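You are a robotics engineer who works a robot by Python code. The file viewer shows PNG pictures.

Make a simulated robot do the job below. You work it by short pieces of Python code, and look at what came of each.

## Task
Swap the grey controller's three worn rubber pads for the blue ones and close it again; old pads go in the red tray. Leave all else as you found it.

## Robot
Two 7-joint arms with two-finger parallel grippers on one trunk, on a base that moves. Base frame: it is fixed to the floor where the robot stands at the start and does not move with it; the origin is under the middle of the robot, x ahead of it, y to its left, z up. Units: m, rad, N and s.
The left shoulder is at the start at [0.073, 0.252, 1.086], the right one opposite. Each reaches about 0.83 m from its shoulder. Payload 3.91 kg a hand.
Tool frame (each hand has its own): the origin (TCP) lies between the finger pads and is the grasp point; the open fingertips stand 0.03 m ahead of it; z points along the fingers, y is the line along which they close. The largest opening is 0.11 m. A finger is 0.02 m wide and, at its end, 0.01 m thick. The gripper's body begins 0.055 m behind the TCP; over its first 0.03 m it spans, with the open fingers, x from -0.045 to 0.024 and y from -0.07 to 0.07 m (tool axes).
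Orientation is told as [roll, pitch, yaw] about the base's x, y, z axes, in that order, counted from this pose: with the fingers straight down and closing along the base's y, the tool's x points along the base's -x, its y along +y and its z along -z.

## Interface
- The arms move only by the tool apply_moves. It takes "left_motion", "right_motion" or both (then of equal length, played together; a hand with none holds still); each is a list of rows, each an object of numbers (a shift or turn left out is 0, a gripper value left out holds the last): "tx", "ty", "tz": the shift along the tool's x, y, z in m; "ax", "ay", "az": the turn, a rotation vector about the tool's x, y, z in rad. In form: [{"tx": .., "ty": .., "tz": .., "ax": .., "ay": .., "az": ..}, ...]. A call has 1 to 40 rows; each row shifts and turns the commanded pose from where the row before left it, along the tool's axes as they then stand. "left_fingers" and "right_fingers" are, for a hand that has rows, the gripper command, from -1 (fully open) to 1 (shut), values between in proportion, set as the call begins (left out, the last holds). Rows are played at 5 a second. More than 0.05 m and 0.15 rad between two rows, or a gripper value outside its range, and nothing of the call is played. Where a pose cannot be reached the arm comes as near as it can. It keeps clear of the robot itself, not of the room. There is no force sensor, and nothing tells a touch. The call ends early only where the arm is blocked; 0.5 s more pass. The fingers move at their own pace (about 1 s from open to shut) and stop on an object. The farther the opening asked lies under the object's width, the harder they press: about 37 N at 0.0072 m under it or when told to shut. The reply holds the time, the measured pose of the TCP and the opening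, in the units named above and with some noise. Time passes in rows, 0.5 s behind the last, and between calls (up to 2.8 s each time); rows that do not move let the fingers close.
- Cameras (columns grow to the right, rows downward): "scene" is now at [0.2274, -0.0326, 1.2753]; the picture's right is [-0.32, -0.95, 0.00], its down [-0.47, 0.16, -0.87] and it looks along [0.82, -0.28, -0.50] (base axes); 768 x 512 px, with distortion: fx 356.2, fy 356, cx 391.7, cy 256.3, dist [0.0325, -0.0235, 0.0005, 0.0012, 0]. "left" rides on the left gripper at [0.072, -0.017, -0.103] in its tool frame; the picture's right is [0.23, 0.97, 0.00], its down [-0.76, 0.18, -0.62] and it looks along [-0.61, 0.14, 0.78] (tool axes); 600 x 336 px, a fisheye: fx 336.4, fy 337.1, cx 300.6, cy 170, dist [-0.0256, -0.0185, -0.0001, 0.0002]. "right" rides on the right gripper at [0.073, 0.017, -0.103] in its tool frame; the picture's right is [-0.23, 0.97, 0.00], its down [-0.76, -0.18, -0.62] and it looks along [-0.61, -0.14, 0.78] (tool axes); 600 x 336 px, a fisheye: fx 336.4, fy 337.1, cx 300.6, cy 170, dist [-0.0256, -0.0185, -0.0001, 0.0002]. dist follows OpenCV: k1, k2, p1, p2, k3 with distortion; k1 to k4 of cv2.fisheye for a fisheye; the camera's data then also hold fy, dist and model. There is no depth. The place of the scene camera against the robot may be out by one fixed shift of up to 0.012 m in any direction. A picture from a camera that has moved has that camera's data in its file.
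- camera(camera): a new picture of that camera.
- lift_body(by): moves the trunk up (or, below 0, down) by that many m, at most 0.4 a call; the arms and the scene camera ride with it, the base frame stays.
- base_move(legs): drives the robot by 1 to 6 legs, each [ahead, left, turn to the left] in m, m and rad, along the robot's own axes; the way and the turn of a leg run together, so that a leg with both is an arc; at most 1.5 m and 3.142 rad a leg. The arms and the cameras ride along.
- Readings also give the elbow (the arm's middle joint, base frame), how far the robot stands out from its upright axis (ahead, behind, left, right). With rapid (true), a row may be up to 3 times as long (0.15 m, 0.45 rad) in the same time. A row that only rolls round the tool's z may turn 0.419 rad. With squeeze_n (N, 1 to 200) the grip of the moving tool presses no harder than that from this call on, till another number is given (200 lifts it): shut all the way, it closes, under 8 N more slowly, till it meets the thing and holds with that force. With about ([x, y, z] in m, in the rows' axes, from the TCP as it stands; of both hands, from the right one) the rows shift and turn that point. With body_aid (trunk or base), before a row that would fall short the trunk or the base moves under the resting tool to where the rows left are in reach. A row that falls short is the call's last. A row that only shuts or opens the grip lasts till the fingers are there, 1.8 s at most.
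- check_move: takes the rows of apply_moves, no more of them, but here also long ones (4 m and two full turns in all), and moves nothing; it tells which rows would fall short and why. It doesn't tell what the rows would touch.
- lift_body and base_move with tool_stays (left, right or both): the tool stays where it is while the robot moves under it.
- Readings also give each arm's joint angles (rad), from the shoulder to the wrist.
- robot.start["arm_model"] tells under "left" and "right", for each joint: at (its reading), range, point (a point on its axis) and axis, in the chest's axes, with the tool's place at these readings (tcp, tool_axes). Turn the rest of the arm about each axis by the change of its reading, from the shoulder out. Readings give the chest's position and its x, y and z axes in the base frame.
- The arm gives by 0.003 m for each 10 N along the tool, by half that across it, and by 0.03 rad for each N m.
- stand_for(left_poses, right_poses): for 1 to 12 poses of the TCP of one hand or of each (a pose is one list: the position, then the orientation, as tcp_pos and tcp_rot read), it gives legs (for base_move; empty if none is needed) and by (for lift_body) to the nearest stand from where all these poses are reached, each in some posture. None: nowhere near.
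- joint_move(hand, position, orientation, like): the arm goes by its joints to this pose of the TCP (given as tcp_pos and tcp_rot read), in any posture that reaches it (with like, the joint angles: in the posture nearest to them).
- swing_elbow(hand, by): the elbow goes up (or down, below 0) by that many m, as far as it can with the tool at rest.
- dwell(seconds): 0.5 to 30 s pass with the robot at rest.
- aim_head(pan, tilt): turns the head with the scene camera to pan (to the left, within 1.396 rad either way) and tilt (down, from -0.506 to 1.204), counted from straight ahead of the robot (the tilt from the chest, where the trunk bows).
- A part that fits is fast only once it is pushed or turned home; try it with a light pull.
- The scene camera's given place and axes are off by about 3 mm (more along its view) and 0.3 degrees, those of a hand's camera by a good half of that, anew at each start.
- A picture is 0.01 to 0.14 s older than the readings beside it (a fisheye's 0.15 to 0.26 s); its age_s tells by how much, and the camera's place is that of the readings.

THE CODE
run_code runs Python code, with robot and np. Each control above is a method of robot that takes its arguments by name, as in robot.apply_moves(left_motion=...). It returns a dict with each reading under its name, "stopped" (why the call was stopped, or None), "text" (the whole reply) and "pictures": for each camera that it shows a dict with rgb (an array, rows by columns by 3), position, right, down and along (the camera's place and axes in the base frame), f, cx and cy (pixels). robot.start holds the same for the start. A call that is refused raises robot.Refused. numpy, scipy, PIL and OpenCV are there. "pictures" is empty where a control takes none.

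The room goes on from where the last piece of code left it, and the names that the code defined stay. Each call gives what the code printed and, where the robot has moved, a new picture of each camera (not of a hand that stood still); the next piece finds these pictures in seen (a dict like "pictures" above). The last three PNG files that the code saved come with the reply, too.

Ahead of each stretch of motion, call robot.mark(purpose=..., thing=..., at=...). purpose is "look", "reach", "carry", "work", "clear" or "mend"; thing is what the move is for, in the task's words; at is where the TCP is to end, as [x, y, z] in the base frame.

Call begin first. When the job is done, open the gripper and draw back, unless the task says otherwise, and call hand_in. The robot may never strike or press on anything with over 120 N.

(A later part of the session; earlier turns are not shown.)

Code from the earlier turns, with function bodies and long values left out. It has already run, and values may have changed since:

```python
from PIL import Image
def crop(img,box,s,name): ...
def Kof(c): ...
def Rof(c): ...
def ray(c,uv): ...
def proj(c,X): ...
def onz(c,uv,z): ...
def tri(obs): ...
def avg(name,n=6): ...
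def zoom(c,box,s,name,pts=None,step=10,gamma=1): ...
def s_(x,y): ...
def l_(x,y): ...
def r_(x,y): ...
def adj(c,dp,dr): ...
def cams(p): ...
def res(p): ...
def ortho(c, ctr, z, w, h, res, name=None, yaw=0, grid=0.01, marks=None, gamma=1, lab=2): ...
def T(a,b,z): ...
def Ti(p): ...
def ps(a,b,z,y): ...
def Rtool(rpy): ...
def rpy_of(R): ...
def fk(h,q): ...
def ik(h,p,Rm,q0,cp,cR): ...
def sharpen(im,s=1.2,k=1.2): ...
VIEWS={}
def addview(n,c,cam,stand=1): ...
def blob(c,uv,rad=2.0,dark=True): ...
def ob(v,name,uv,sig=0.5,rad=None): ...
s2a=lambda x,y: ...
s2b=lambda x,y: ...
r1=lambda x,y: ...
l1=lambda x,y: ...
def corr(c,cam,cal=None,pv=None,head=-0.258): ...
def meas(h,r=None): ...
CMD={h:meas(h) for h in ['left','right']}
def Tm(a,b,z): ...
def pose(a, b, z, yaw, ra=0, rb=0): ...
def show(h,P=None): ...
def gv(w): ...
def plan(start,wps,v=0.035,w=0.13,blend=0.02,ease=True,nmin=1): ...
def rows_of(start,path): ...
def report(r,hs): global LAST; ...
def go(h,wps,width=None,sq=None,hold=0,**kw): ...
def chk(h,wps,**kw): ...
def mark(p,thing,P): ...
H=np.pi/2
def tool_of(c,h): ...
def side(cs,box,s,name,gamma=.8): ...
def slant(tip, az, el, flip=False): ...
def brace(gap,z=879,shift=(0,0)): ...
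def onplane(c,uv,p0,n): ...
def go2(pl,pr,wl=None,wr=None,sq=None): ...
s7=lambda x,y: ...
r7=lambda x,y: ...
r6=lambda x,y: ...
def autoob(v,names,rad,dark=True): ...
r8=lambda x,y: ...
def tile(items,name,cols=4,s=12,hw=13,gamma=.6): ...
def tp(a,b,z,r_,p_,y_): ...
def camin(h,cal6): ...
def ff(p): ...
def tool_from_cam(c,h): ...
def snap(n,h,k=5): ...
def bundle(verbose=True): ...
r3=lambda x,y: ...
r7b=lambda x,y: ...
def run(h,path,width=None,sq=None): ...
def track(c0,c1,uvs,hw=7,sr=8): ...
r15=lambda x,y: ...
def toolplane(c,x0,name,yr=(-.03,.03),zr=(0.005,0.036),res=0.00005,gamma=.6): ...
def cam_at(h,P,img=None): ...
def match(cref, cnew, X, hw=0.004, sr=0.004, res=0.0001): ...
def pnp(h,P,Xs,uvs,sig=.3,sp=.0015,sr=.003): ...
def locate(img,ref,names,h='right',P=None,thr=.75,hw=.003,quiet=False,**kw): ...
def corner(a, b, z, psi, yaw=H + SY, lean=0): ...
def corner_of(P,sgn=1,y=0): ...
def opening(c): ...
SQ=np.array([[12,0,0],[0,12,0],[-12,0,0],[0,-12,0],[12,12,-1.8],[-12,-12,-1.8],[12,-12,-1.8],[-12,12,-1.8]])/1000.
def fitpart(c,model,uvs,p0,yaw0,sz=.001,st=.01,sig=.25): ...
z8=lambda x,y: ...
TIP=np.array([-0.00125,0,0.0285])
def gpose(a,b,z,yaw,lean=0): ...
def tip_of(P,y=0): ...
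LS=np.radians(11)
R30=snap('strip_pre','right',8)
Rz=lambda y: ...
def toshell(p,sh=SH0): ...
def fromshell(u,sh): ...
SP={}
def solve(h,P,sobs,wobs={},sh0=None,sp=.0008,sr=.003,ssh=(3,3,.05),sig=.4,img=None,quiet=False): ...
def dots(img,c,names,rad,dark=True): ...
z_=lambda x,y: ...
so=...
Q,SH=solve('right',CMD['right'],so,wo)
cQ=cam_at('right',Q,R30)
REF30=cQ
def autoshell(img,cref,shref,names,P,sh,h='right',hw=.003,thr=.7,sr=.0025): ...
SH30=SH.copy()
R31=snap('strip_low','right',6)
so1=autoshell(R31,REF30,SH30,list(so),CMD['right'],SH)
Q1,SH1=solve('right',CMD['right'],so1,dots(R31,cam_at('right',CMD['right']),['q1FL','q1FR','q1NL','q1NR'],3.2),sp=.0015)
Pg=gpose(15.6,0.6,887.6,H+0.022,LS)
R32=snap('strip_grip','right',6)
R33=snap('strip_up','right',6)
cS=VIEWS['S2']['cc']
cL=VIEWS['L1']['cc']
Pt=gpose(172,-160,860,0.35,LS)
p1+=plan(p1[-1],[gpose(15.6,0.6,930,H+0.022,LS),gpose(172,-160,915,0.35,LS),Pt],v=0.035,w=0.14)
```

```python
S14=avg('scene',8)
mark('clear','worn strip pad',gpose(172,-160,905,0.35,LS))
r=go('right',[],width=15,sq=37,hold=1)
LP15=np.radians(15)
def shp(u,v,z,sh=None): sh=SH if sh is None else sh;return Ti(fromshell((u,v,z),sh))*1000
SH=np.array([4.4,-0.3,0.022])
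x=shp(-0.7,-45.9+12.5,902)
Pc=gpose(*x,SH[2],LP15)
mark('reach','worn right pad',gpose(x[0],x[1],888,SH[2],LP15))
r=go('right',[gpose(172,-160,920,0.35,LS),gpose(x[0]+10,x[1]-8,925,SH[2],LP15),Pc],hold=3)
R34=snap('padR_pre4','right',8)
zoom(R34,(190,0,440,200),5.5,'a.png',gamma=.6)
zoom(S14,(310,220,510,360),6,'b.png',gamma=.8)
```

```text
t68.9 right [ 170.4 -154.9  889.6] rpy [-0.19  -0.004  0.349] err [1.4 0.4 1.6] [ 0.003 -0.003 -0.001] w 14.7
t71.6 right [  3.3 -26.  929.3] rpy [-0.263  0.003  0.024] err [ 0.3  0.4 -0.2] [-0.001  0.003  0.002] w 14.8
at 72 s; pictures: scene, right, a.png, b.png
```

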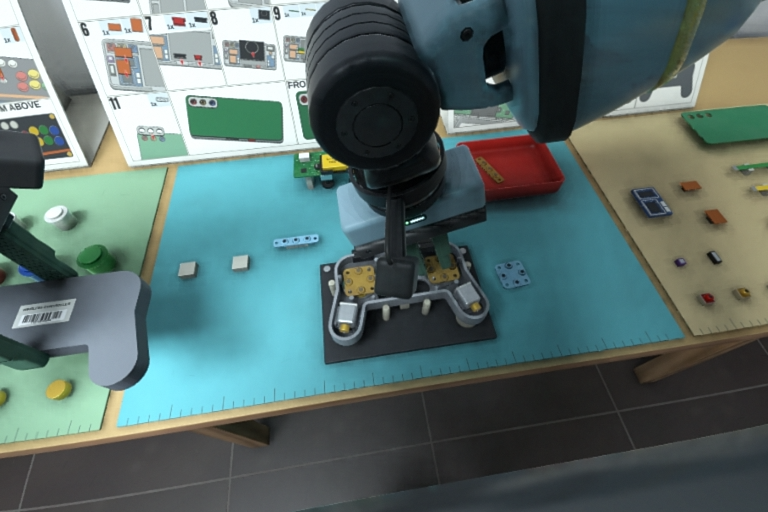

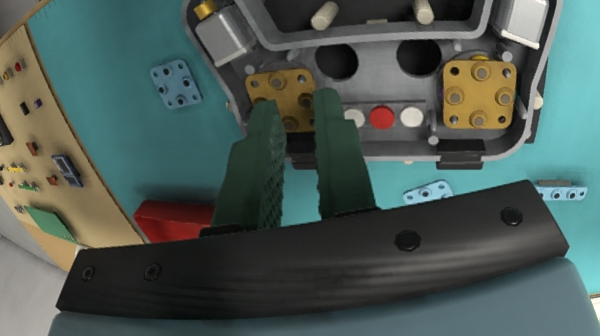

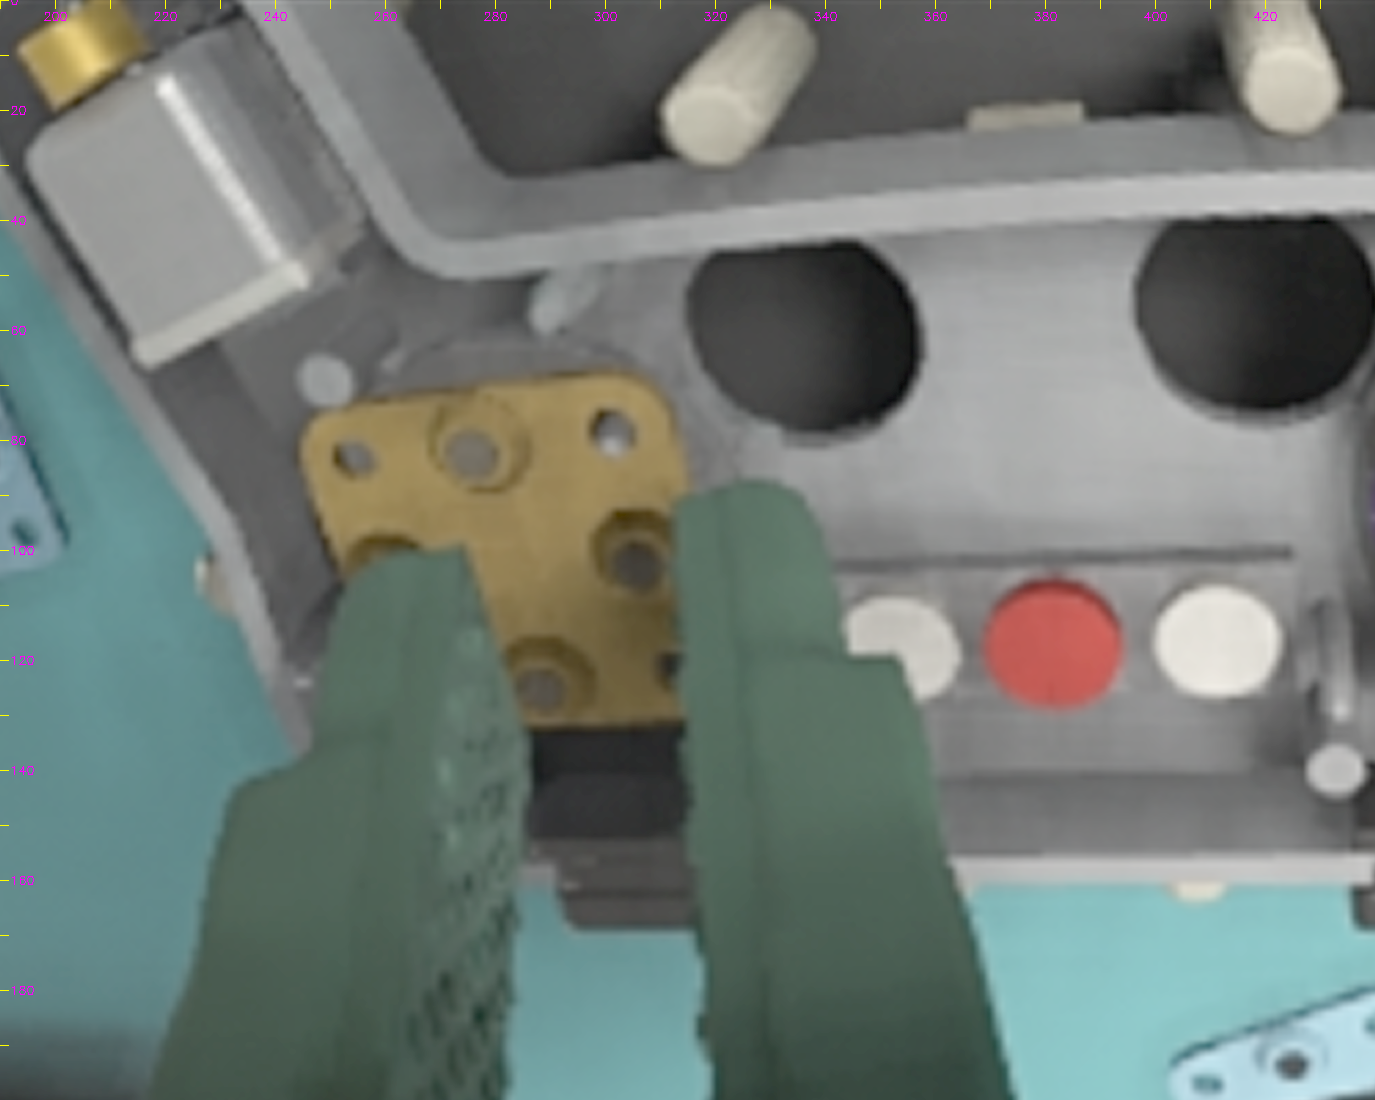

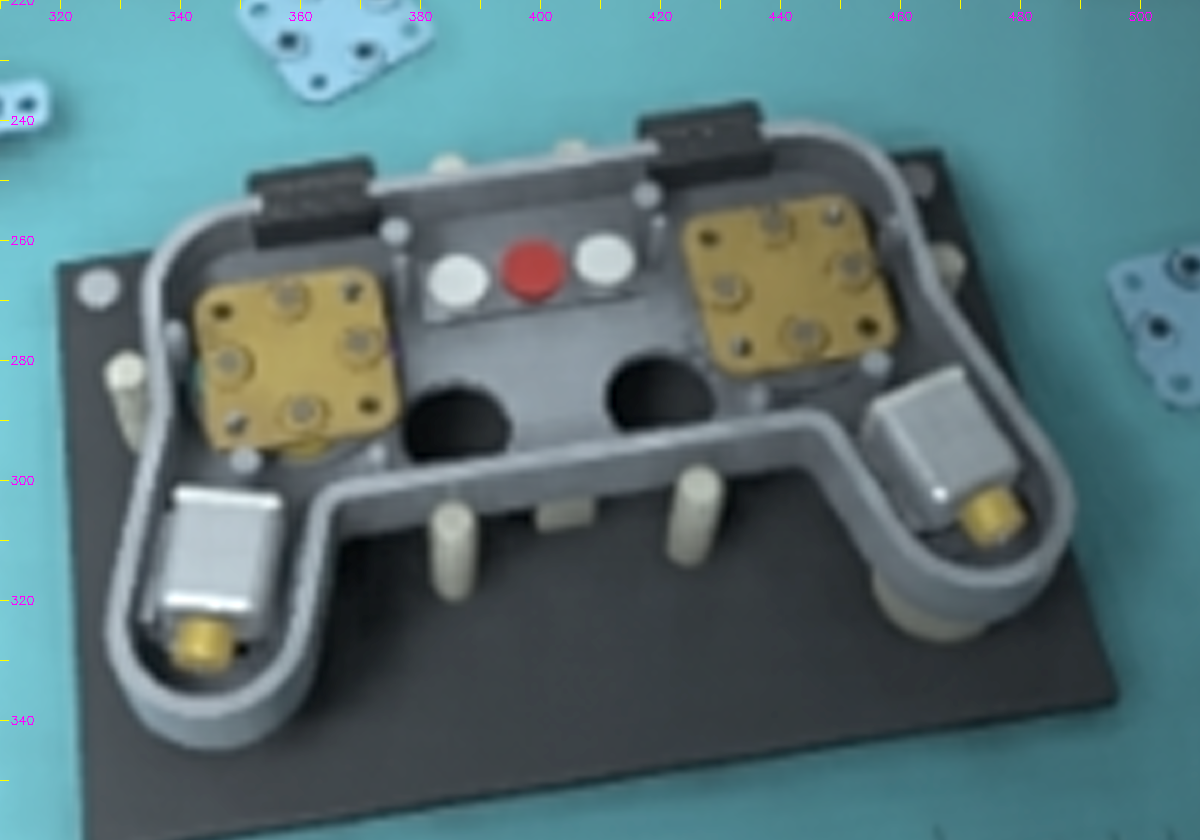

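```python
z_=lambda x,y:(190+x/5.5,y/5.5)
so={k:z_(*v) for k,v in dict(oRN=(473,455),oRL=(636,562),oRF=(542,689),oRhNR=(353,457),pRNL=(610,439),supFR=(326,380),fpinR=(543,322),supRL=(1336,770),postL=(1341,714)).items()}
Q,SH=solve('right',CMD['right'],so,dots(R34,cam_at('right',CMD['right']),['q2F','q2L','q2N','q2R'],2.6))
cQ=cam_at('right',Q,R34);REF34=cQ;SH34=SH.copy();SO34=so
print('tip',tip_of(Q),'cmd',tip_of(CMD['right']))
for k in ('oRN','oRL','oRF'): print(k,toshell(onz(cQ,so[k],.8911),SH).round(2))
print('white',toshell(onz(cQ,z_(900,648),.8873),SH).round(1),toshell(onz(cQ,z_(895,597),.8873),SH).round(1),'frame',toshell(onz(cQ,z_(900,569),.885),SH).round(1))
zoom(R34,(400,30,560,180),7,'a.png',gamma=.7,pts=[proj(cQ,fromshell(SP[k],SH)) for k in SP])
```

```text
hand right [  3.  -27.1 928.8] rpy [-0.264 -0.002  0.022] off [-0.05 -0.74 -0.68] [-0.0024 -0.0018  0.0001] shell [5.139 0.232 0.006] 
   oRN 0.2 oRL 1.3 oRF 0.5 oRhNR 0.5 pRNL 0.3 supFR 0.3 fpinR 1.2 supRL 0.3 postL 0.9 q2F 0.1 q2L 0.1 q2N 0.1 q2R 0.1
tip [  4.43 -34.52 901.34] cmd [  4.43 -33.71 902.  ]
oRN [-11.99 -46.02 891.1 ]
oRL [ -0.6  -34.08 891.1 ]
oRF [ 11.79 -45.68 891.1 ]
white [ 11.3 -13.5 887.3] [  6.2 -13.3 887.3] frame [  4.8 -12.9 885. ]
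at 72 s; pictures: a.png
```

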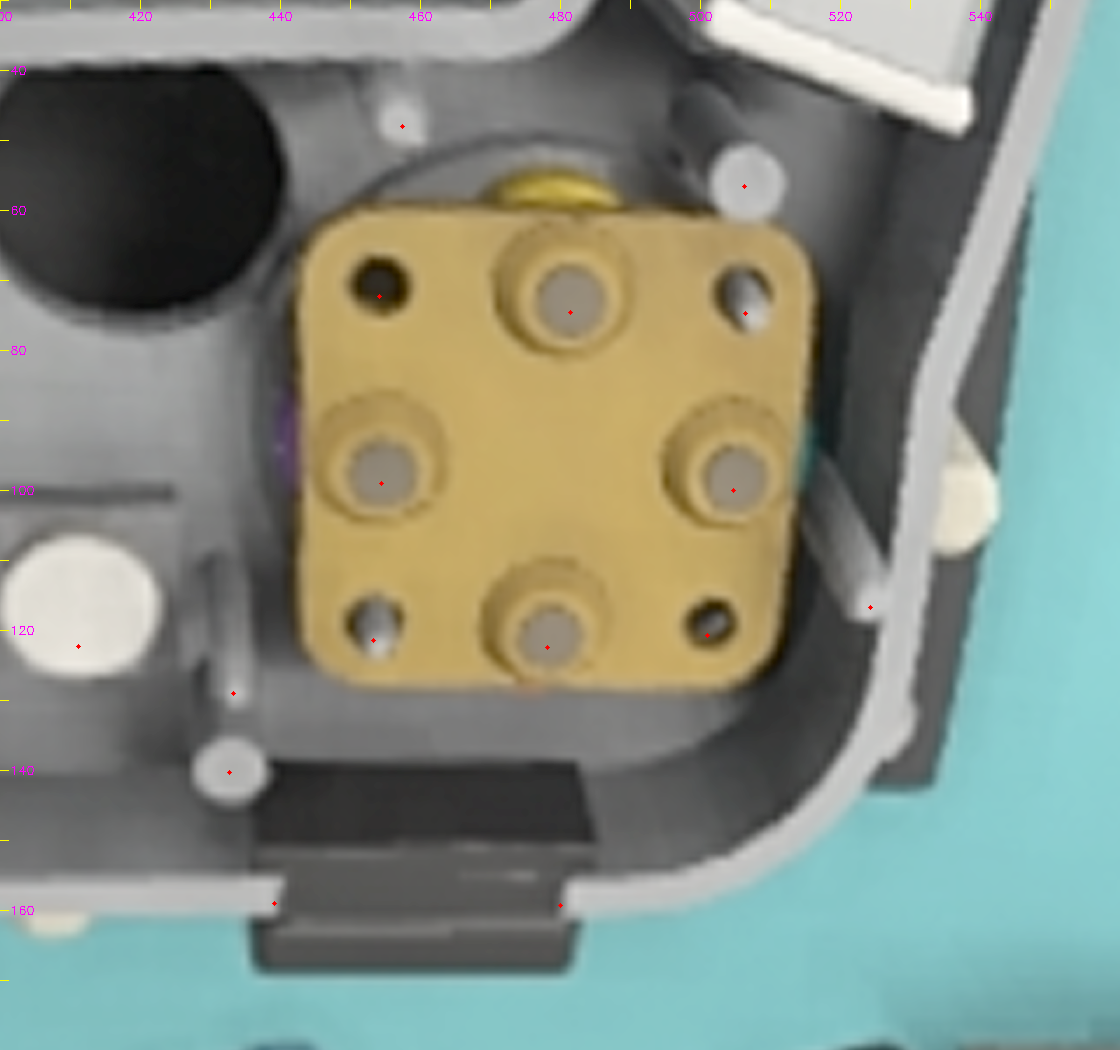

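```python
def off_of(Q,P): return np.round((Ti(Q[0]+Q[1]@TIP)-Ti(P[0]+P[1]@TIP))*1000,2)
OFF=off_of(Q,CMD['right'])
x=shp(-4.6,-33.6,887.8)-OFF
Pg=gpose(*x,SH[2],LP15);Ph=gpose(x[0],x[1],897,SH[2],LP15)
mark('reach','worn right pad',Pg)
p1=plan(CMD['right'],[Ph],nmin=3);p1+=plan(Ph,[Pg],nmin=3)
r=run('right',p1+[Pg]*2,width=11.7)
R35=snap('padR_low5','right',6)
ALLS=['oRN','oRL','oRF','oRhNR','pRNL','supFR','fpinR','supRL','postL','supFL','fpinL','spinL','rimLR','rimLL','rimRL']
RIG=['supFR','fpinR','supRL','postL','supFL','fpinL','spinL','rimLR','rimLL','rimRL']
def look(img,cref,shref,names,stat,rad=2.8,**kw):
    P=CMD['right'];so=autoshell(img,cref,shref,names,P,SH)
    Q,sh=solve('right',P,so,dots(img,cam_at('right',P),stat,rad),**kw);print('   tip in shell',toshell(Q[0]+Q[1]@TIP,sh).round(2),'off',off_of(Q,P));return Q,sh
Q,SH=look(R35,REF34,SH34,ALLS,['q2F','q2L','q2N','q2R'],sp=.0015)
zoom(R35,(230,50,370,170),8,'a.png',gamma=.6)
```

```text
t73.3 right [ -1.6 -25.4 915.2] rpy [-0.265 -0.001  0.01 ] err [-1.1 -0.2 -0.8] [-0.003 -0.001  0.004] w 11.8
hand right [ -0.7 -25.4 915. ] rpy [-0.264  0.002  0.006] off [-0.16 -0.15 -0.94] [-0.0017  0.0022  0.0001] shell [5.464 0.523 0.006] 
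   oRhNR 0.5 pRNL 0.9 supFR 0.1 fpinR 0.1 supRL 0.2 postL 0.1 supFL 0.2 fpinL 0.8 spinL 0.1 rimLR 0.3 rimLL 0.4 rimRL 1.7 q2F 0.1 q2L 0.1 q2N 0.2 q2R 0.0
   tip in shell [ -5.13 -33.28 887.53] off [-0.22 -0.2  -0.93]
at 73 s; pictures: scene, right, a.png
```

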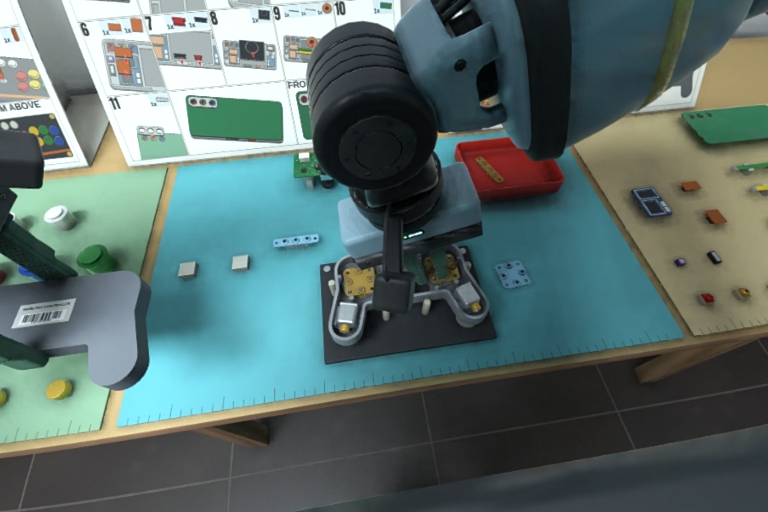

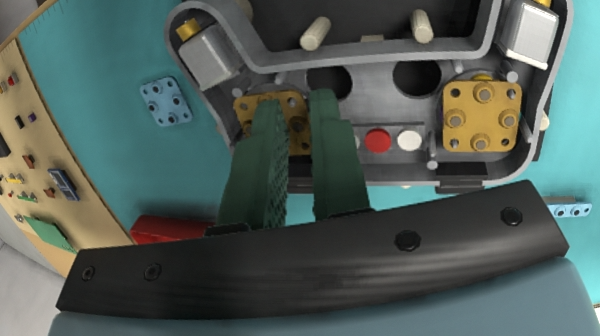

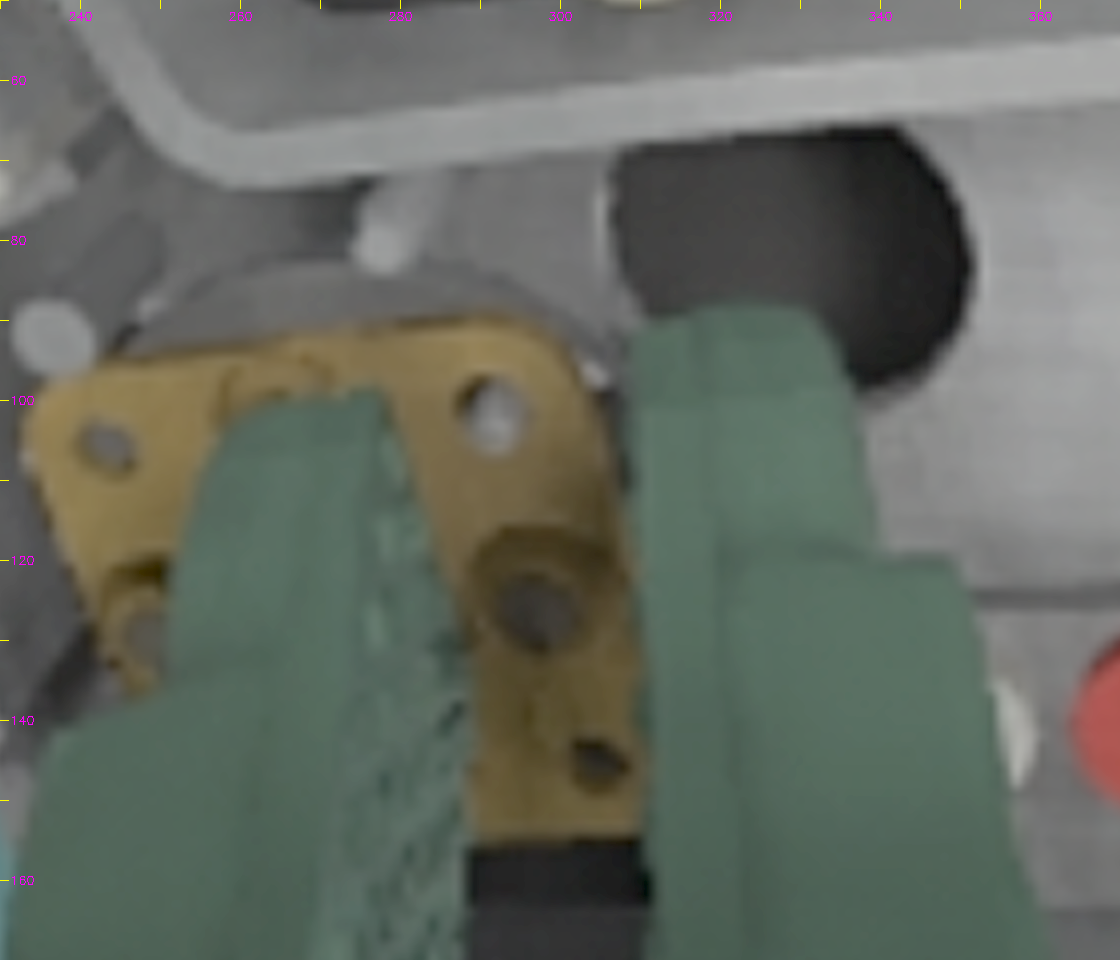

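```python
mark('reach','worn right pad',CMD['right'])
r=go('right',[],width=4.5,sq=15,hold=4)
R36=snap('padR_grip3','right',6)
Q,SH=look(R36,REF34,SH34,ALLS,['q2F','q2L','q2N','q2R'],sp=.0015)
side([R35,R36],(230,70,350,170),7,'a.png',gamma=.6)
```

```text
t74.5 right [ -1.7 -25.2 915.5] rpy [-0.266 -0.001  0.008] err [-1.1  0.  -0.5] [-0.004 -0.001  0.002] w 8.2
hand right [ -0.6 -25.7 915.3] rpy [-0.264  0.002  0.006] off [-0.07 -0.5  -0.69] [-0.0021  0.0023 -0.    ] shell [5.656 0.273 0.005] 
   oRL 0.6 oRhNR 1.6 supFR 0.0 fpinR 0.2 supRL 0.2 postL 0.2 supFL 0.2 fpinL 0.6 spinL 0.0 rimLR 0.0 rimLL 0.1 rimRL 4.6 q2F 0.1 q2L 0.1 q2N 0.2 q2R 0.1
   tip in shell [ -5.2  -33.39 887.78] off [-0.13 -0.56 -0.68]
at 75 s; pictures: scene, right, a.png
```

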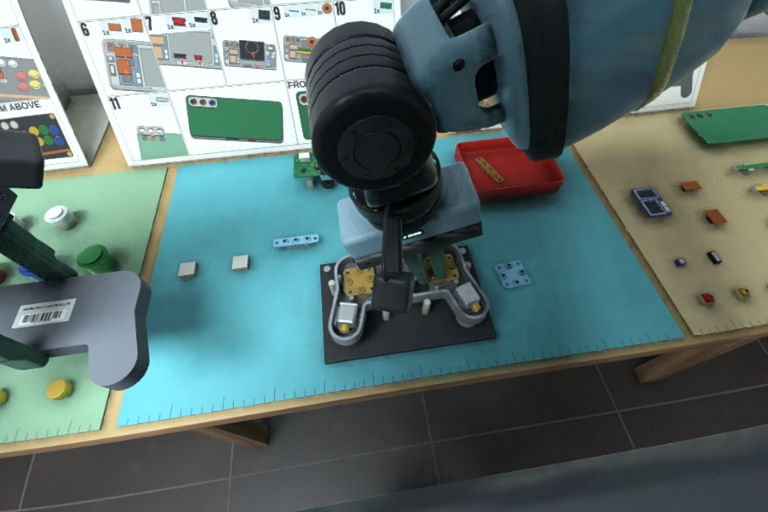

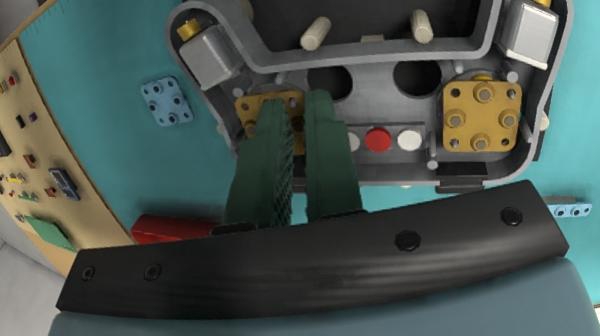

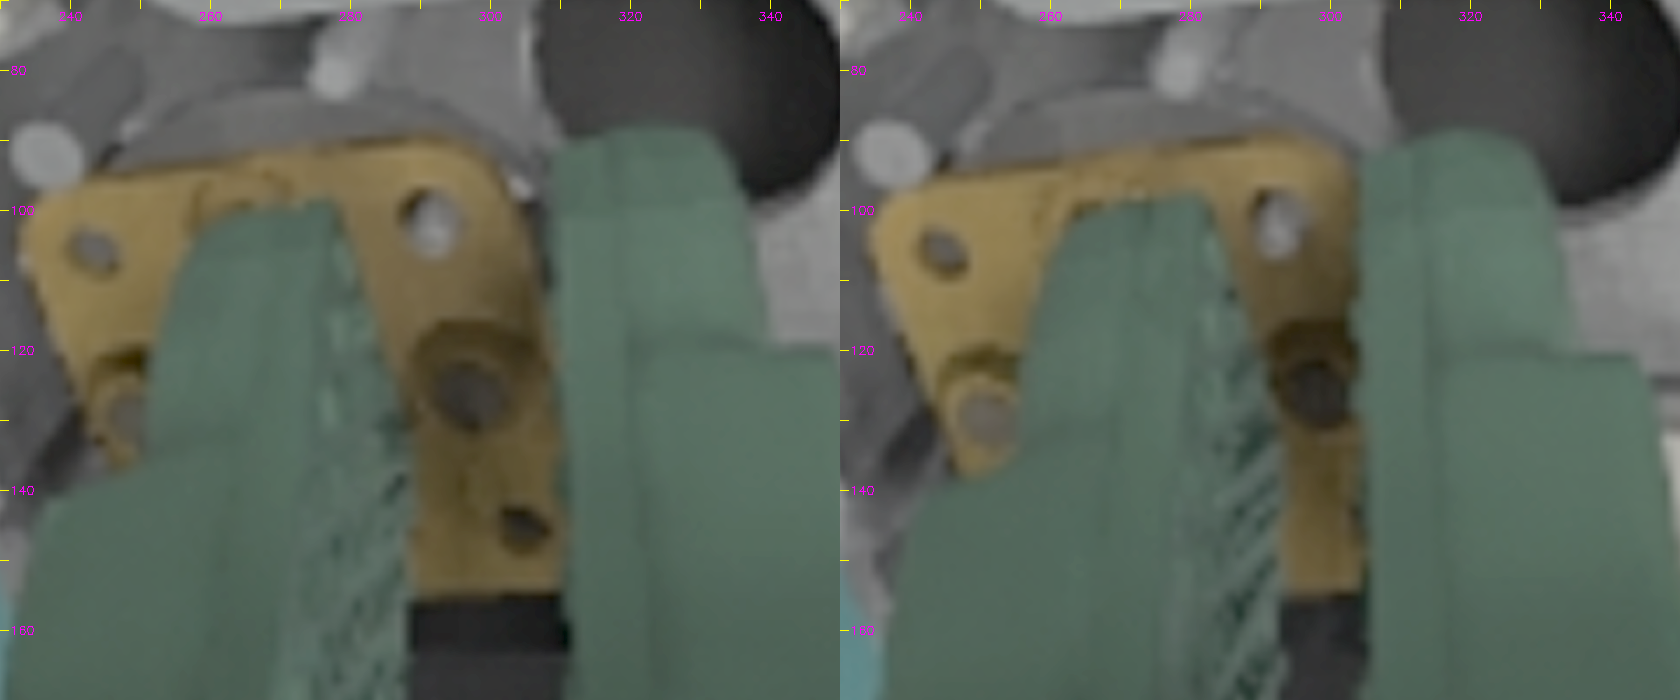

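```python
G_PADR=CMD['right'];Q_PADR=Q;SH_PADR=SH.copy()
def up(P,dz): return (P[0]+np.array([0,0,dz/1000]),P[1])
mark('carry','worn right pad',up(G_PADR,7))
r=go('right',[up(G_PADR,7)],nmin=4,hold=2)
R37=snap('padR_up3','right',6)
side([R36,R37],(210,70,350,170),6,'a.png',gamma=.6)
print(track(R36,R37,[(244.5,105.5),(251,129.5),(298,126),(292,96)],hw=5,sr=6).round(2))
```

```text
t75.8 right [  0.4 -24.2 923. ] rpy [-0.265  0.     0.009] err [1.  1.1 0. ] [-0.003 -0.     0.003] w 4.4
[[ 2.8  -6.    0.75]
 [ 1.96 -6.    0.39]
 [-1.35 -5.15  0.61]
 [ 1.35 -6.    0.79]]
at 76 s; pictures: scene, right, a.png
```

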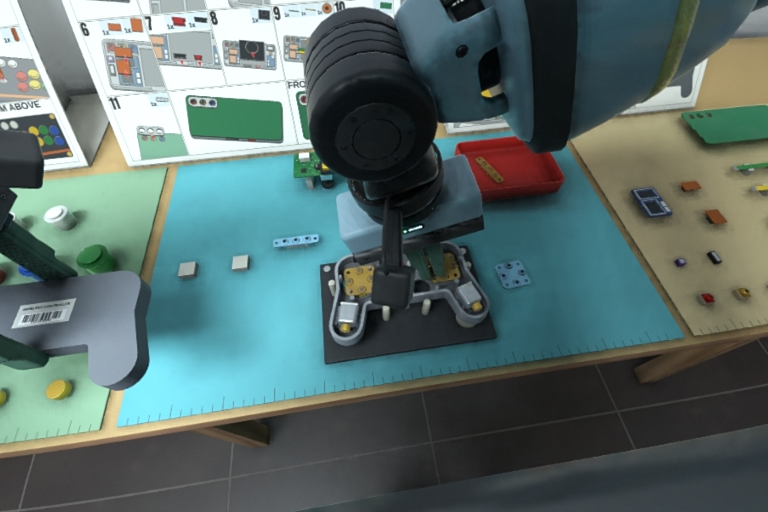

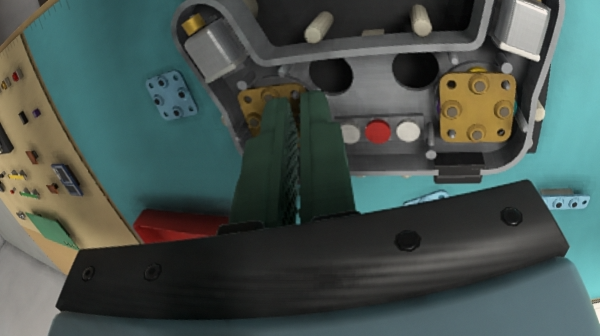

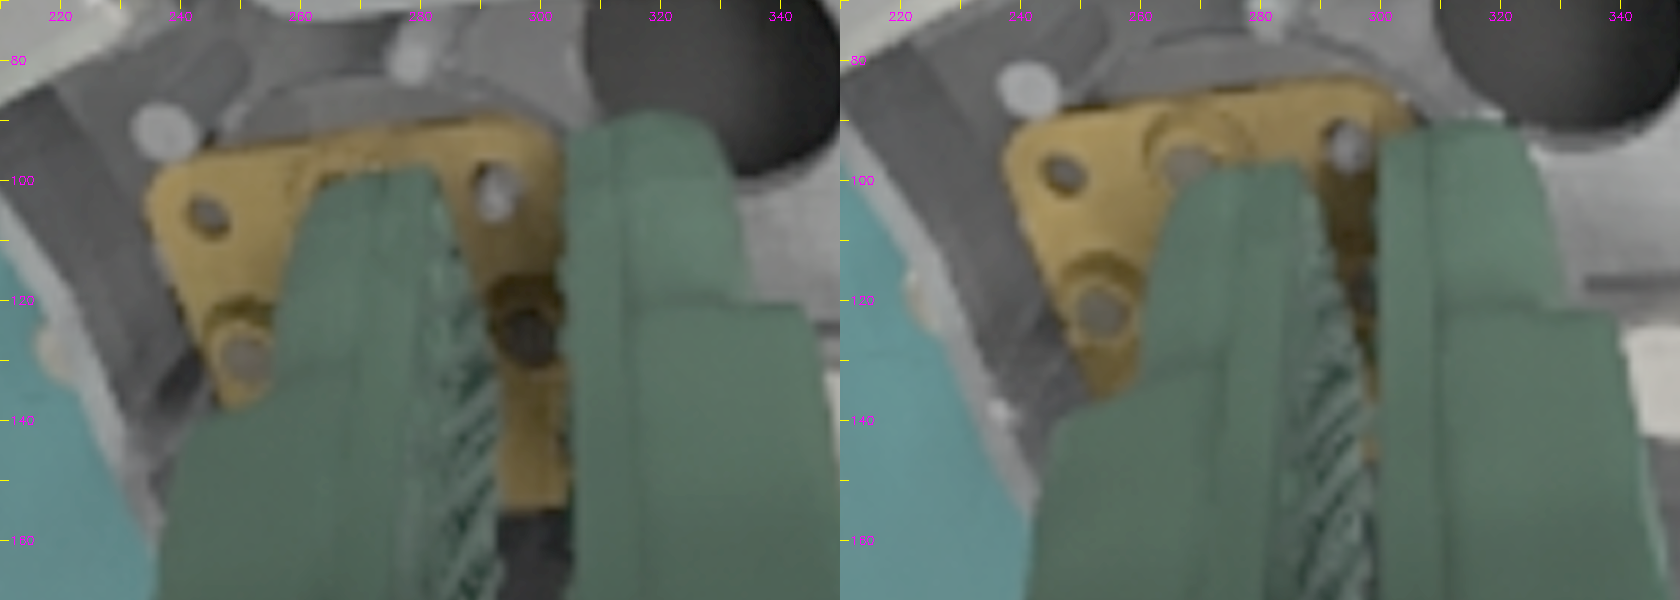

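```python
LP20=np.radians(21)
x=shp(-4.0,-33.0,895)-OFF
mark('mend','worn right pad',gpose(x[0],x[1],887.4,SH[2],LP20))
r=go('right',[gpose(*x,SH[2],LP20)],width=12,sq=37,nmin=2,hold=3)
R38=snap('padR_pre5','right',8)
Q,SH=look(R38,REF34,SH34,RIG,['q2F','q2L','q2N','q2R'],sp=.001)
cQ=cam_at('right',Q,R38)
so=autoshell(R38,REF34,SH34,['oRN','oRL','oRF','oRhNR'],Q,SH,thr=.5,hw=.002,sr=.0015)
for k in so: print(k,toshell(onz(cQ,so[k],SP[k][2]/1000),SH).round(2))
zoom(R38,(220,60,360,170),9,'a.png',gamma=.6,pts=[proj(cQ,fromshell(SP[k],SH)) for k in SP])
```

```text
t76.9 right [  0.8 -20.8 922.5] rpy [-0.366  0.     0.009] err [0.3 1.  0.2] [0.001 0.    0.004] w 12.2
hand right [  1.  -22.3 921.5] rpy [-0.366 -0.     0.005] off [ 0.51 -0.57 -0.73] [ 0.0003 -0.0003  0.0006] shell [5.548 0.137 0.011] 
   supFR 0.2 fpinR 0.2 supRL 0.1 postL 0.6 supFL 0.2 fpinL 0.1 spinL 0.3 rimLR 0.1 rimLL 0.4 rimRL 3.4 q2F 0.1 q2L 0.1 q2N 0.1 q2R 0.1
   tip in shell [ -3.57 -32.59 894.93] off [ 0.52 -0.56 -0.73]
oRN [-11.77 -46.06 891.1 ]
oRL [  1.09 -33.65 891.1 ]
oRhNR [-11.93 -57.73 889.3 ]
at 77 s; pictures: scene, right, a.png
```

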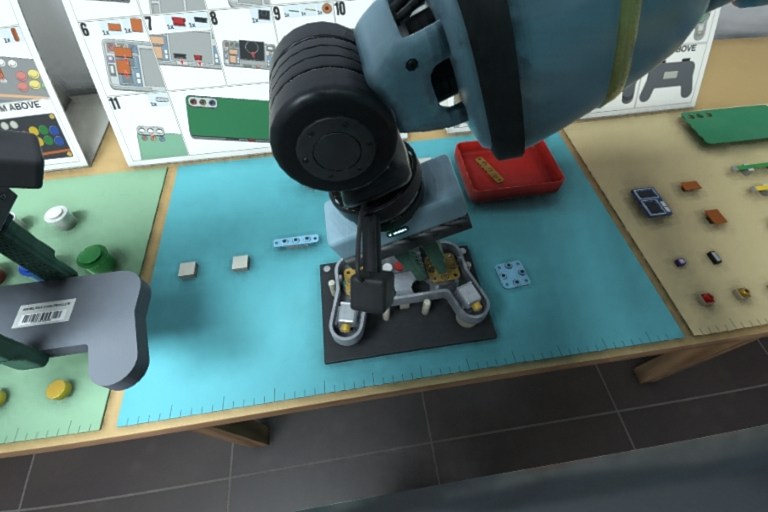

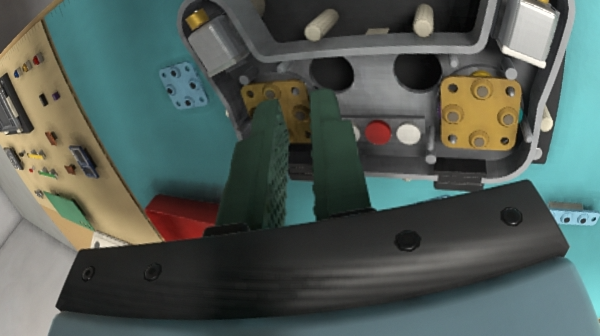

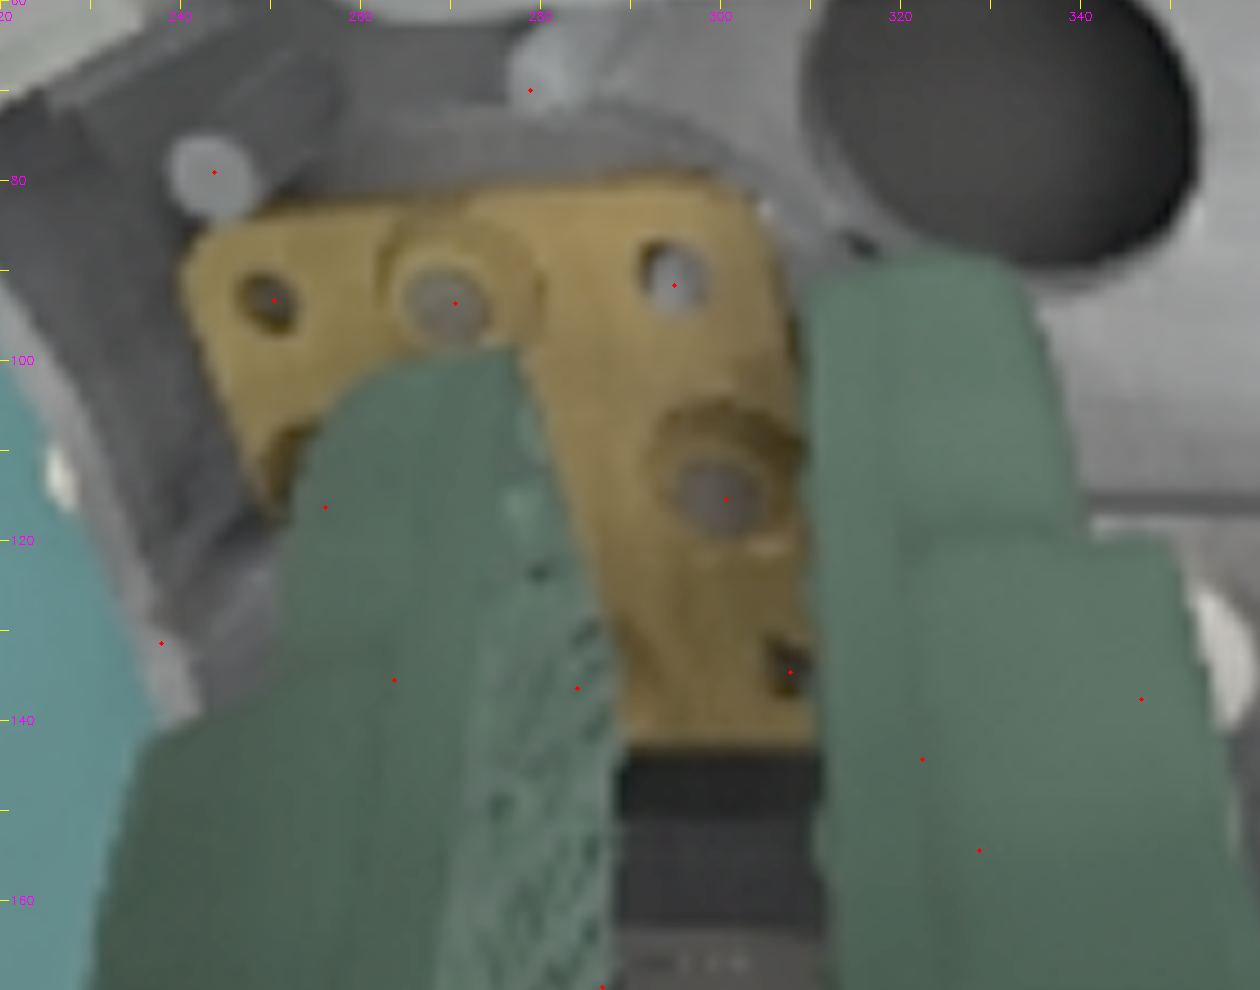

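```python
print(TIP, RIG, ALLS)
print(SP)
print(SQ)
cA=avg('right',6); cSs=avg('scene',6)
Image.fromarray(cA['rgb']).resize((1500,840),Image.BICUBIC).save('a.png')
Image.fromarray(cSs['rgb']).resize((1536,1024),Image.BICUBIC).save('b.png')
```

```text
[-0.0013  0.      0.0285] ['supFR', 'fpinR', 'supRL', 'postL', 'supFL', 'fpinL', 'spinL', 'rimLR', 'rimLL', 'rimRL'] ['oRN', 'oRL', 'oRF', 'oRhNR', 'pRNL', 'supFR', 'fpinR', 'supRL', 'postL', 'supFL', 'fpinL', 'spinL', 'rimLR', 'rimLL', 'rimRL']
{'oRF': (12, -45.9, 891.1), 'oRN': (-12, -45.9, 891.1), 'oRL': (0, -33.9, 891.1), 'oRR': (0, -57.9, 891.1), 'oRhFL': (12, -33.9, 889.3), 'oRhNR': (-12, -57.9, 889.3), 'pRFR': (12, -57.9, 890.4), 'pRNL': (-12, -33.9, 890.4), 'postR': (12, -23.95, 896.7), 'supRR': (21.3, -24.1, 892.2), 'supFR': (-21.1, -56.7, 892.2), 'fpinR': (-26.4, -34.1, 898.2), 'spinR': (4, -66.3, 898.2), 'oSR': (12, -13.9, 891.1), 'oLF': (12, 45.9, 891.1), 'oLN': (-12, 45.9, 891.1), 'oLL': (0, 57.9, 891.1), 'oLR': (0, 33.9, 891.1), 'oLhFL': (12, 57.9, 889.3), 'oLhNR': (-12, 33.9, 889.3), 'pLFR': (12, 33.9, 890.4), 'pLNL': (-12, 57.9, 890.4), 'postL': (12, 23.95, 896.7), 'supRL': (21.3, 24.1, 892.2), 'supFL': (-21.1, 56.7, 892.2), 'fpinL': (-26.4, 34.1, 898.2), 'spinL': (4, 66.3, 898.2), 'oSL': (12, 13.9, 891.1), 'oSM': (12, 0, 891.1), 'rimRR': (30.5, -48.2, 894.7), 'rimRL': (30.5, -27.4, 894.7), 'rimLR': (30.5, 27.4, 894.7), 'rimLL': (30.5, 48.2, 894.7)}
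[[ 0.012   0.      0.    ]
 [ 0.      0.012   0.    ]
 [-0.012   0.      0.    ]
 [ 0.     -0.012   0.    ]
 [ 0.012   0.012  -0.0018]
 [-0.012  -0.012  -0.0018]
 [ 0.012  -0.012  -0.0018]
 [-0.012   0.012  -0.0018]]
at 77 s; pictures: a.png, b.png
```

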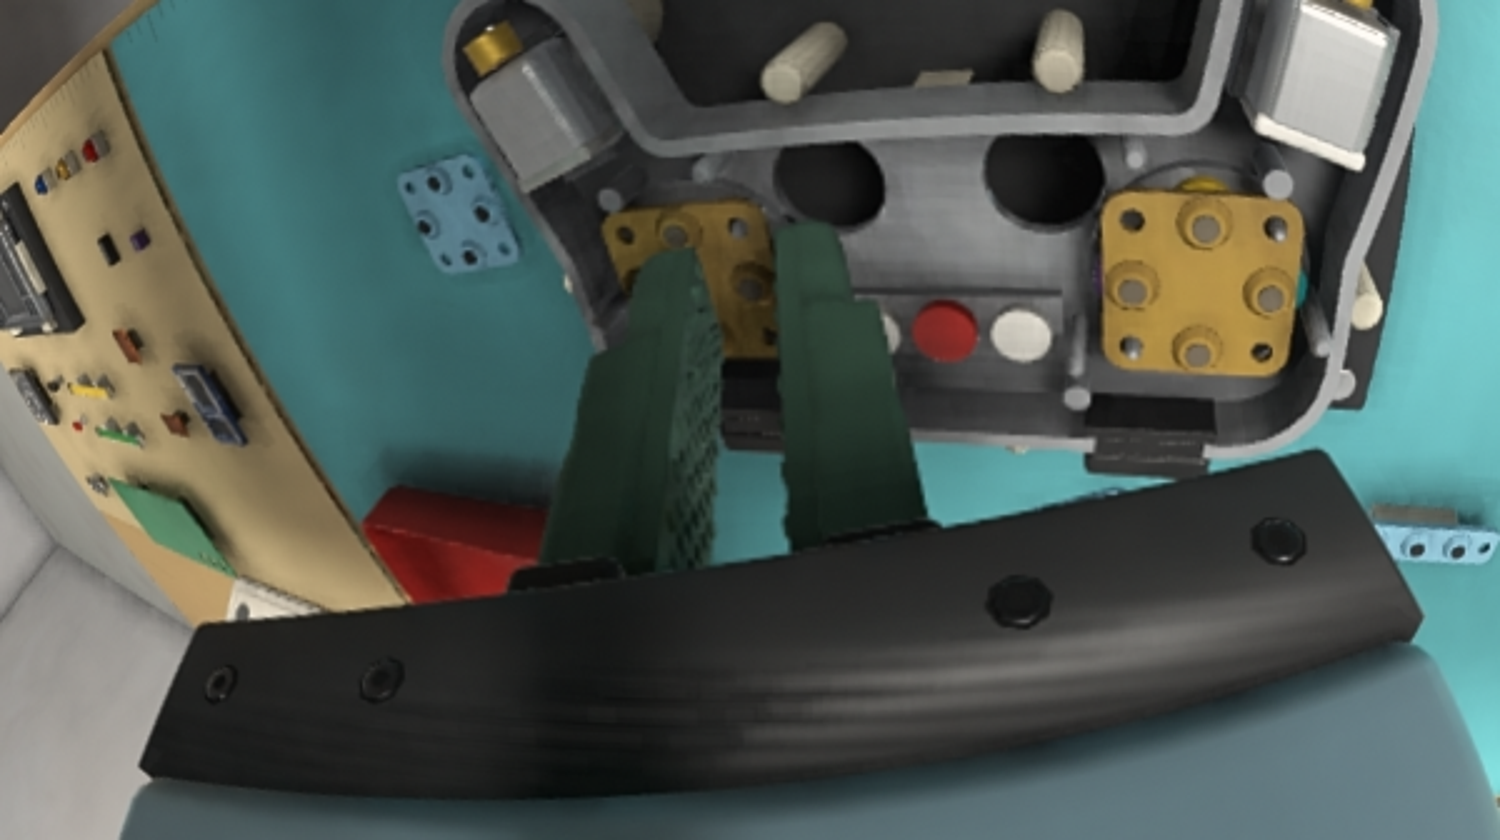

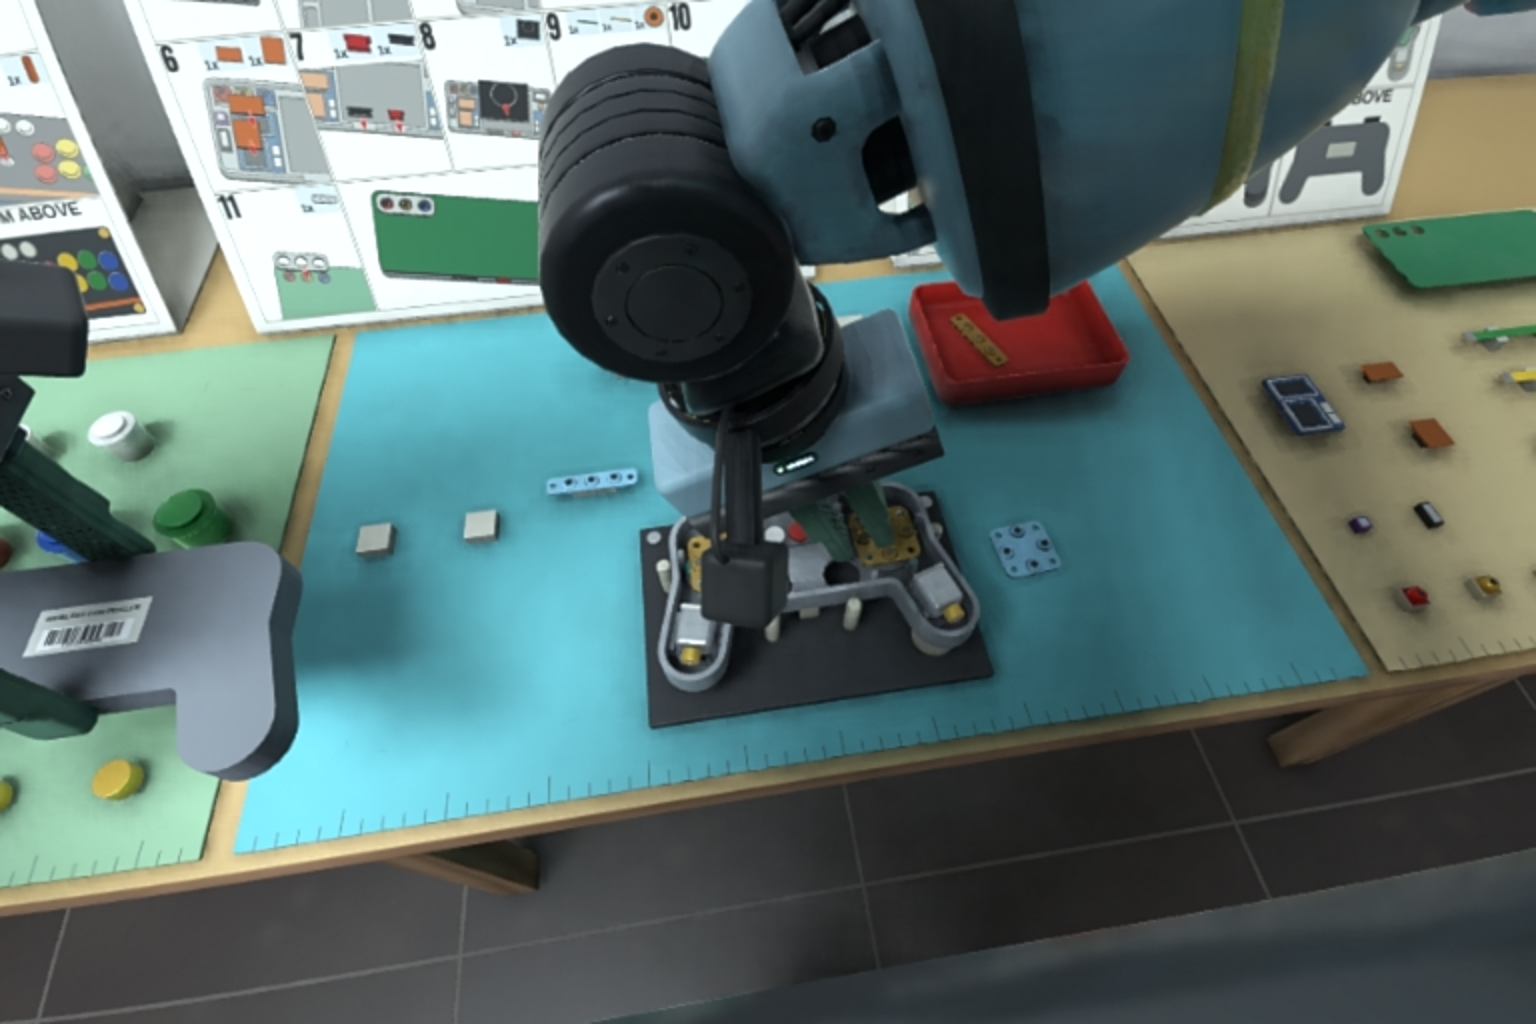

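```python
Q,SH=look(cA,REF34,SH34,RIG,['q2F','q2L','q2N','q2R'])
OFF=off_of(Q,CMD['right'])
t_=shp(-4.5,-33.4,887.2)-OFF
Pg=gpose(*t_,SH[2],LP20)
print(show('right',CMD['right']),show('right',Pg))
mark('reach','old right rubber pad',Pg)
r=go('right',[Pg],v=0.004,hold=2,ease=False)
R39=snap('R39','right',5)
Q,sh=look(R39,REF34,SH34,RIG,['q2F','q2L','q2N','q2R'])
side([cA,R39],(220,60,380,170),6,'a.png')
```

```text
hand right [  1.  -22.2 921.6] rpy [-0.367 -0.     0.005] off [ 0.44 -0.47 -0.7 ] [-0.     -0.0004  0.0008] shell [5.489 0.22  0.011] 
   supFR 0.2 fpinR 0.2 supRL 0.2 postL 0.6 supFL 0.2 fpinL 0.2 spinL 0.3 rimLR 0.1 rimLL 0.4 rimRL 3.5 q2F 0.1 q2L 0.1 q2N 0.1 q2R 0.1
   tip in shell [ -3.58 -32.59 894.96] off [ 0.46 -0.47 -0.7 ]
right [  0.5 -21.7 922.3] rpy [-0.367  0.     0.005] right [ -0.5 -22.6 914.5] rpy [-0.367  0.     0.011]
t77.8 right [  1.  -22.3 914.8] rpy [-0.366 -0.002  0.009] err [1.4 0.3 0.3] [ 0.001 -0.002 -0.002] w 12.2
hand right [ -0.8 -22.4 913.6] rpy [-0.366 -0.002  0.01 ] off [-0.32  0.14 -0.93] [ 0.0007 -0.0015 -0.0009] shell [4.839 0.677 0.018] 
   supFR 0.4 fpinR 0.2 supRL 0.5 postL 0.8 supFL 0.3 fpinL 0.4 spinL 0.3 rimLR 0.2 rimRL 4.6 q2F 0.1 q2L 0.1 q2N 0.1 q2R 0.3
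   tip in shell [ -4.83 -33.19 886.97] off [-0.29  0.16 -0.93]
at 78 s; pictures: scene, right, a.png
```

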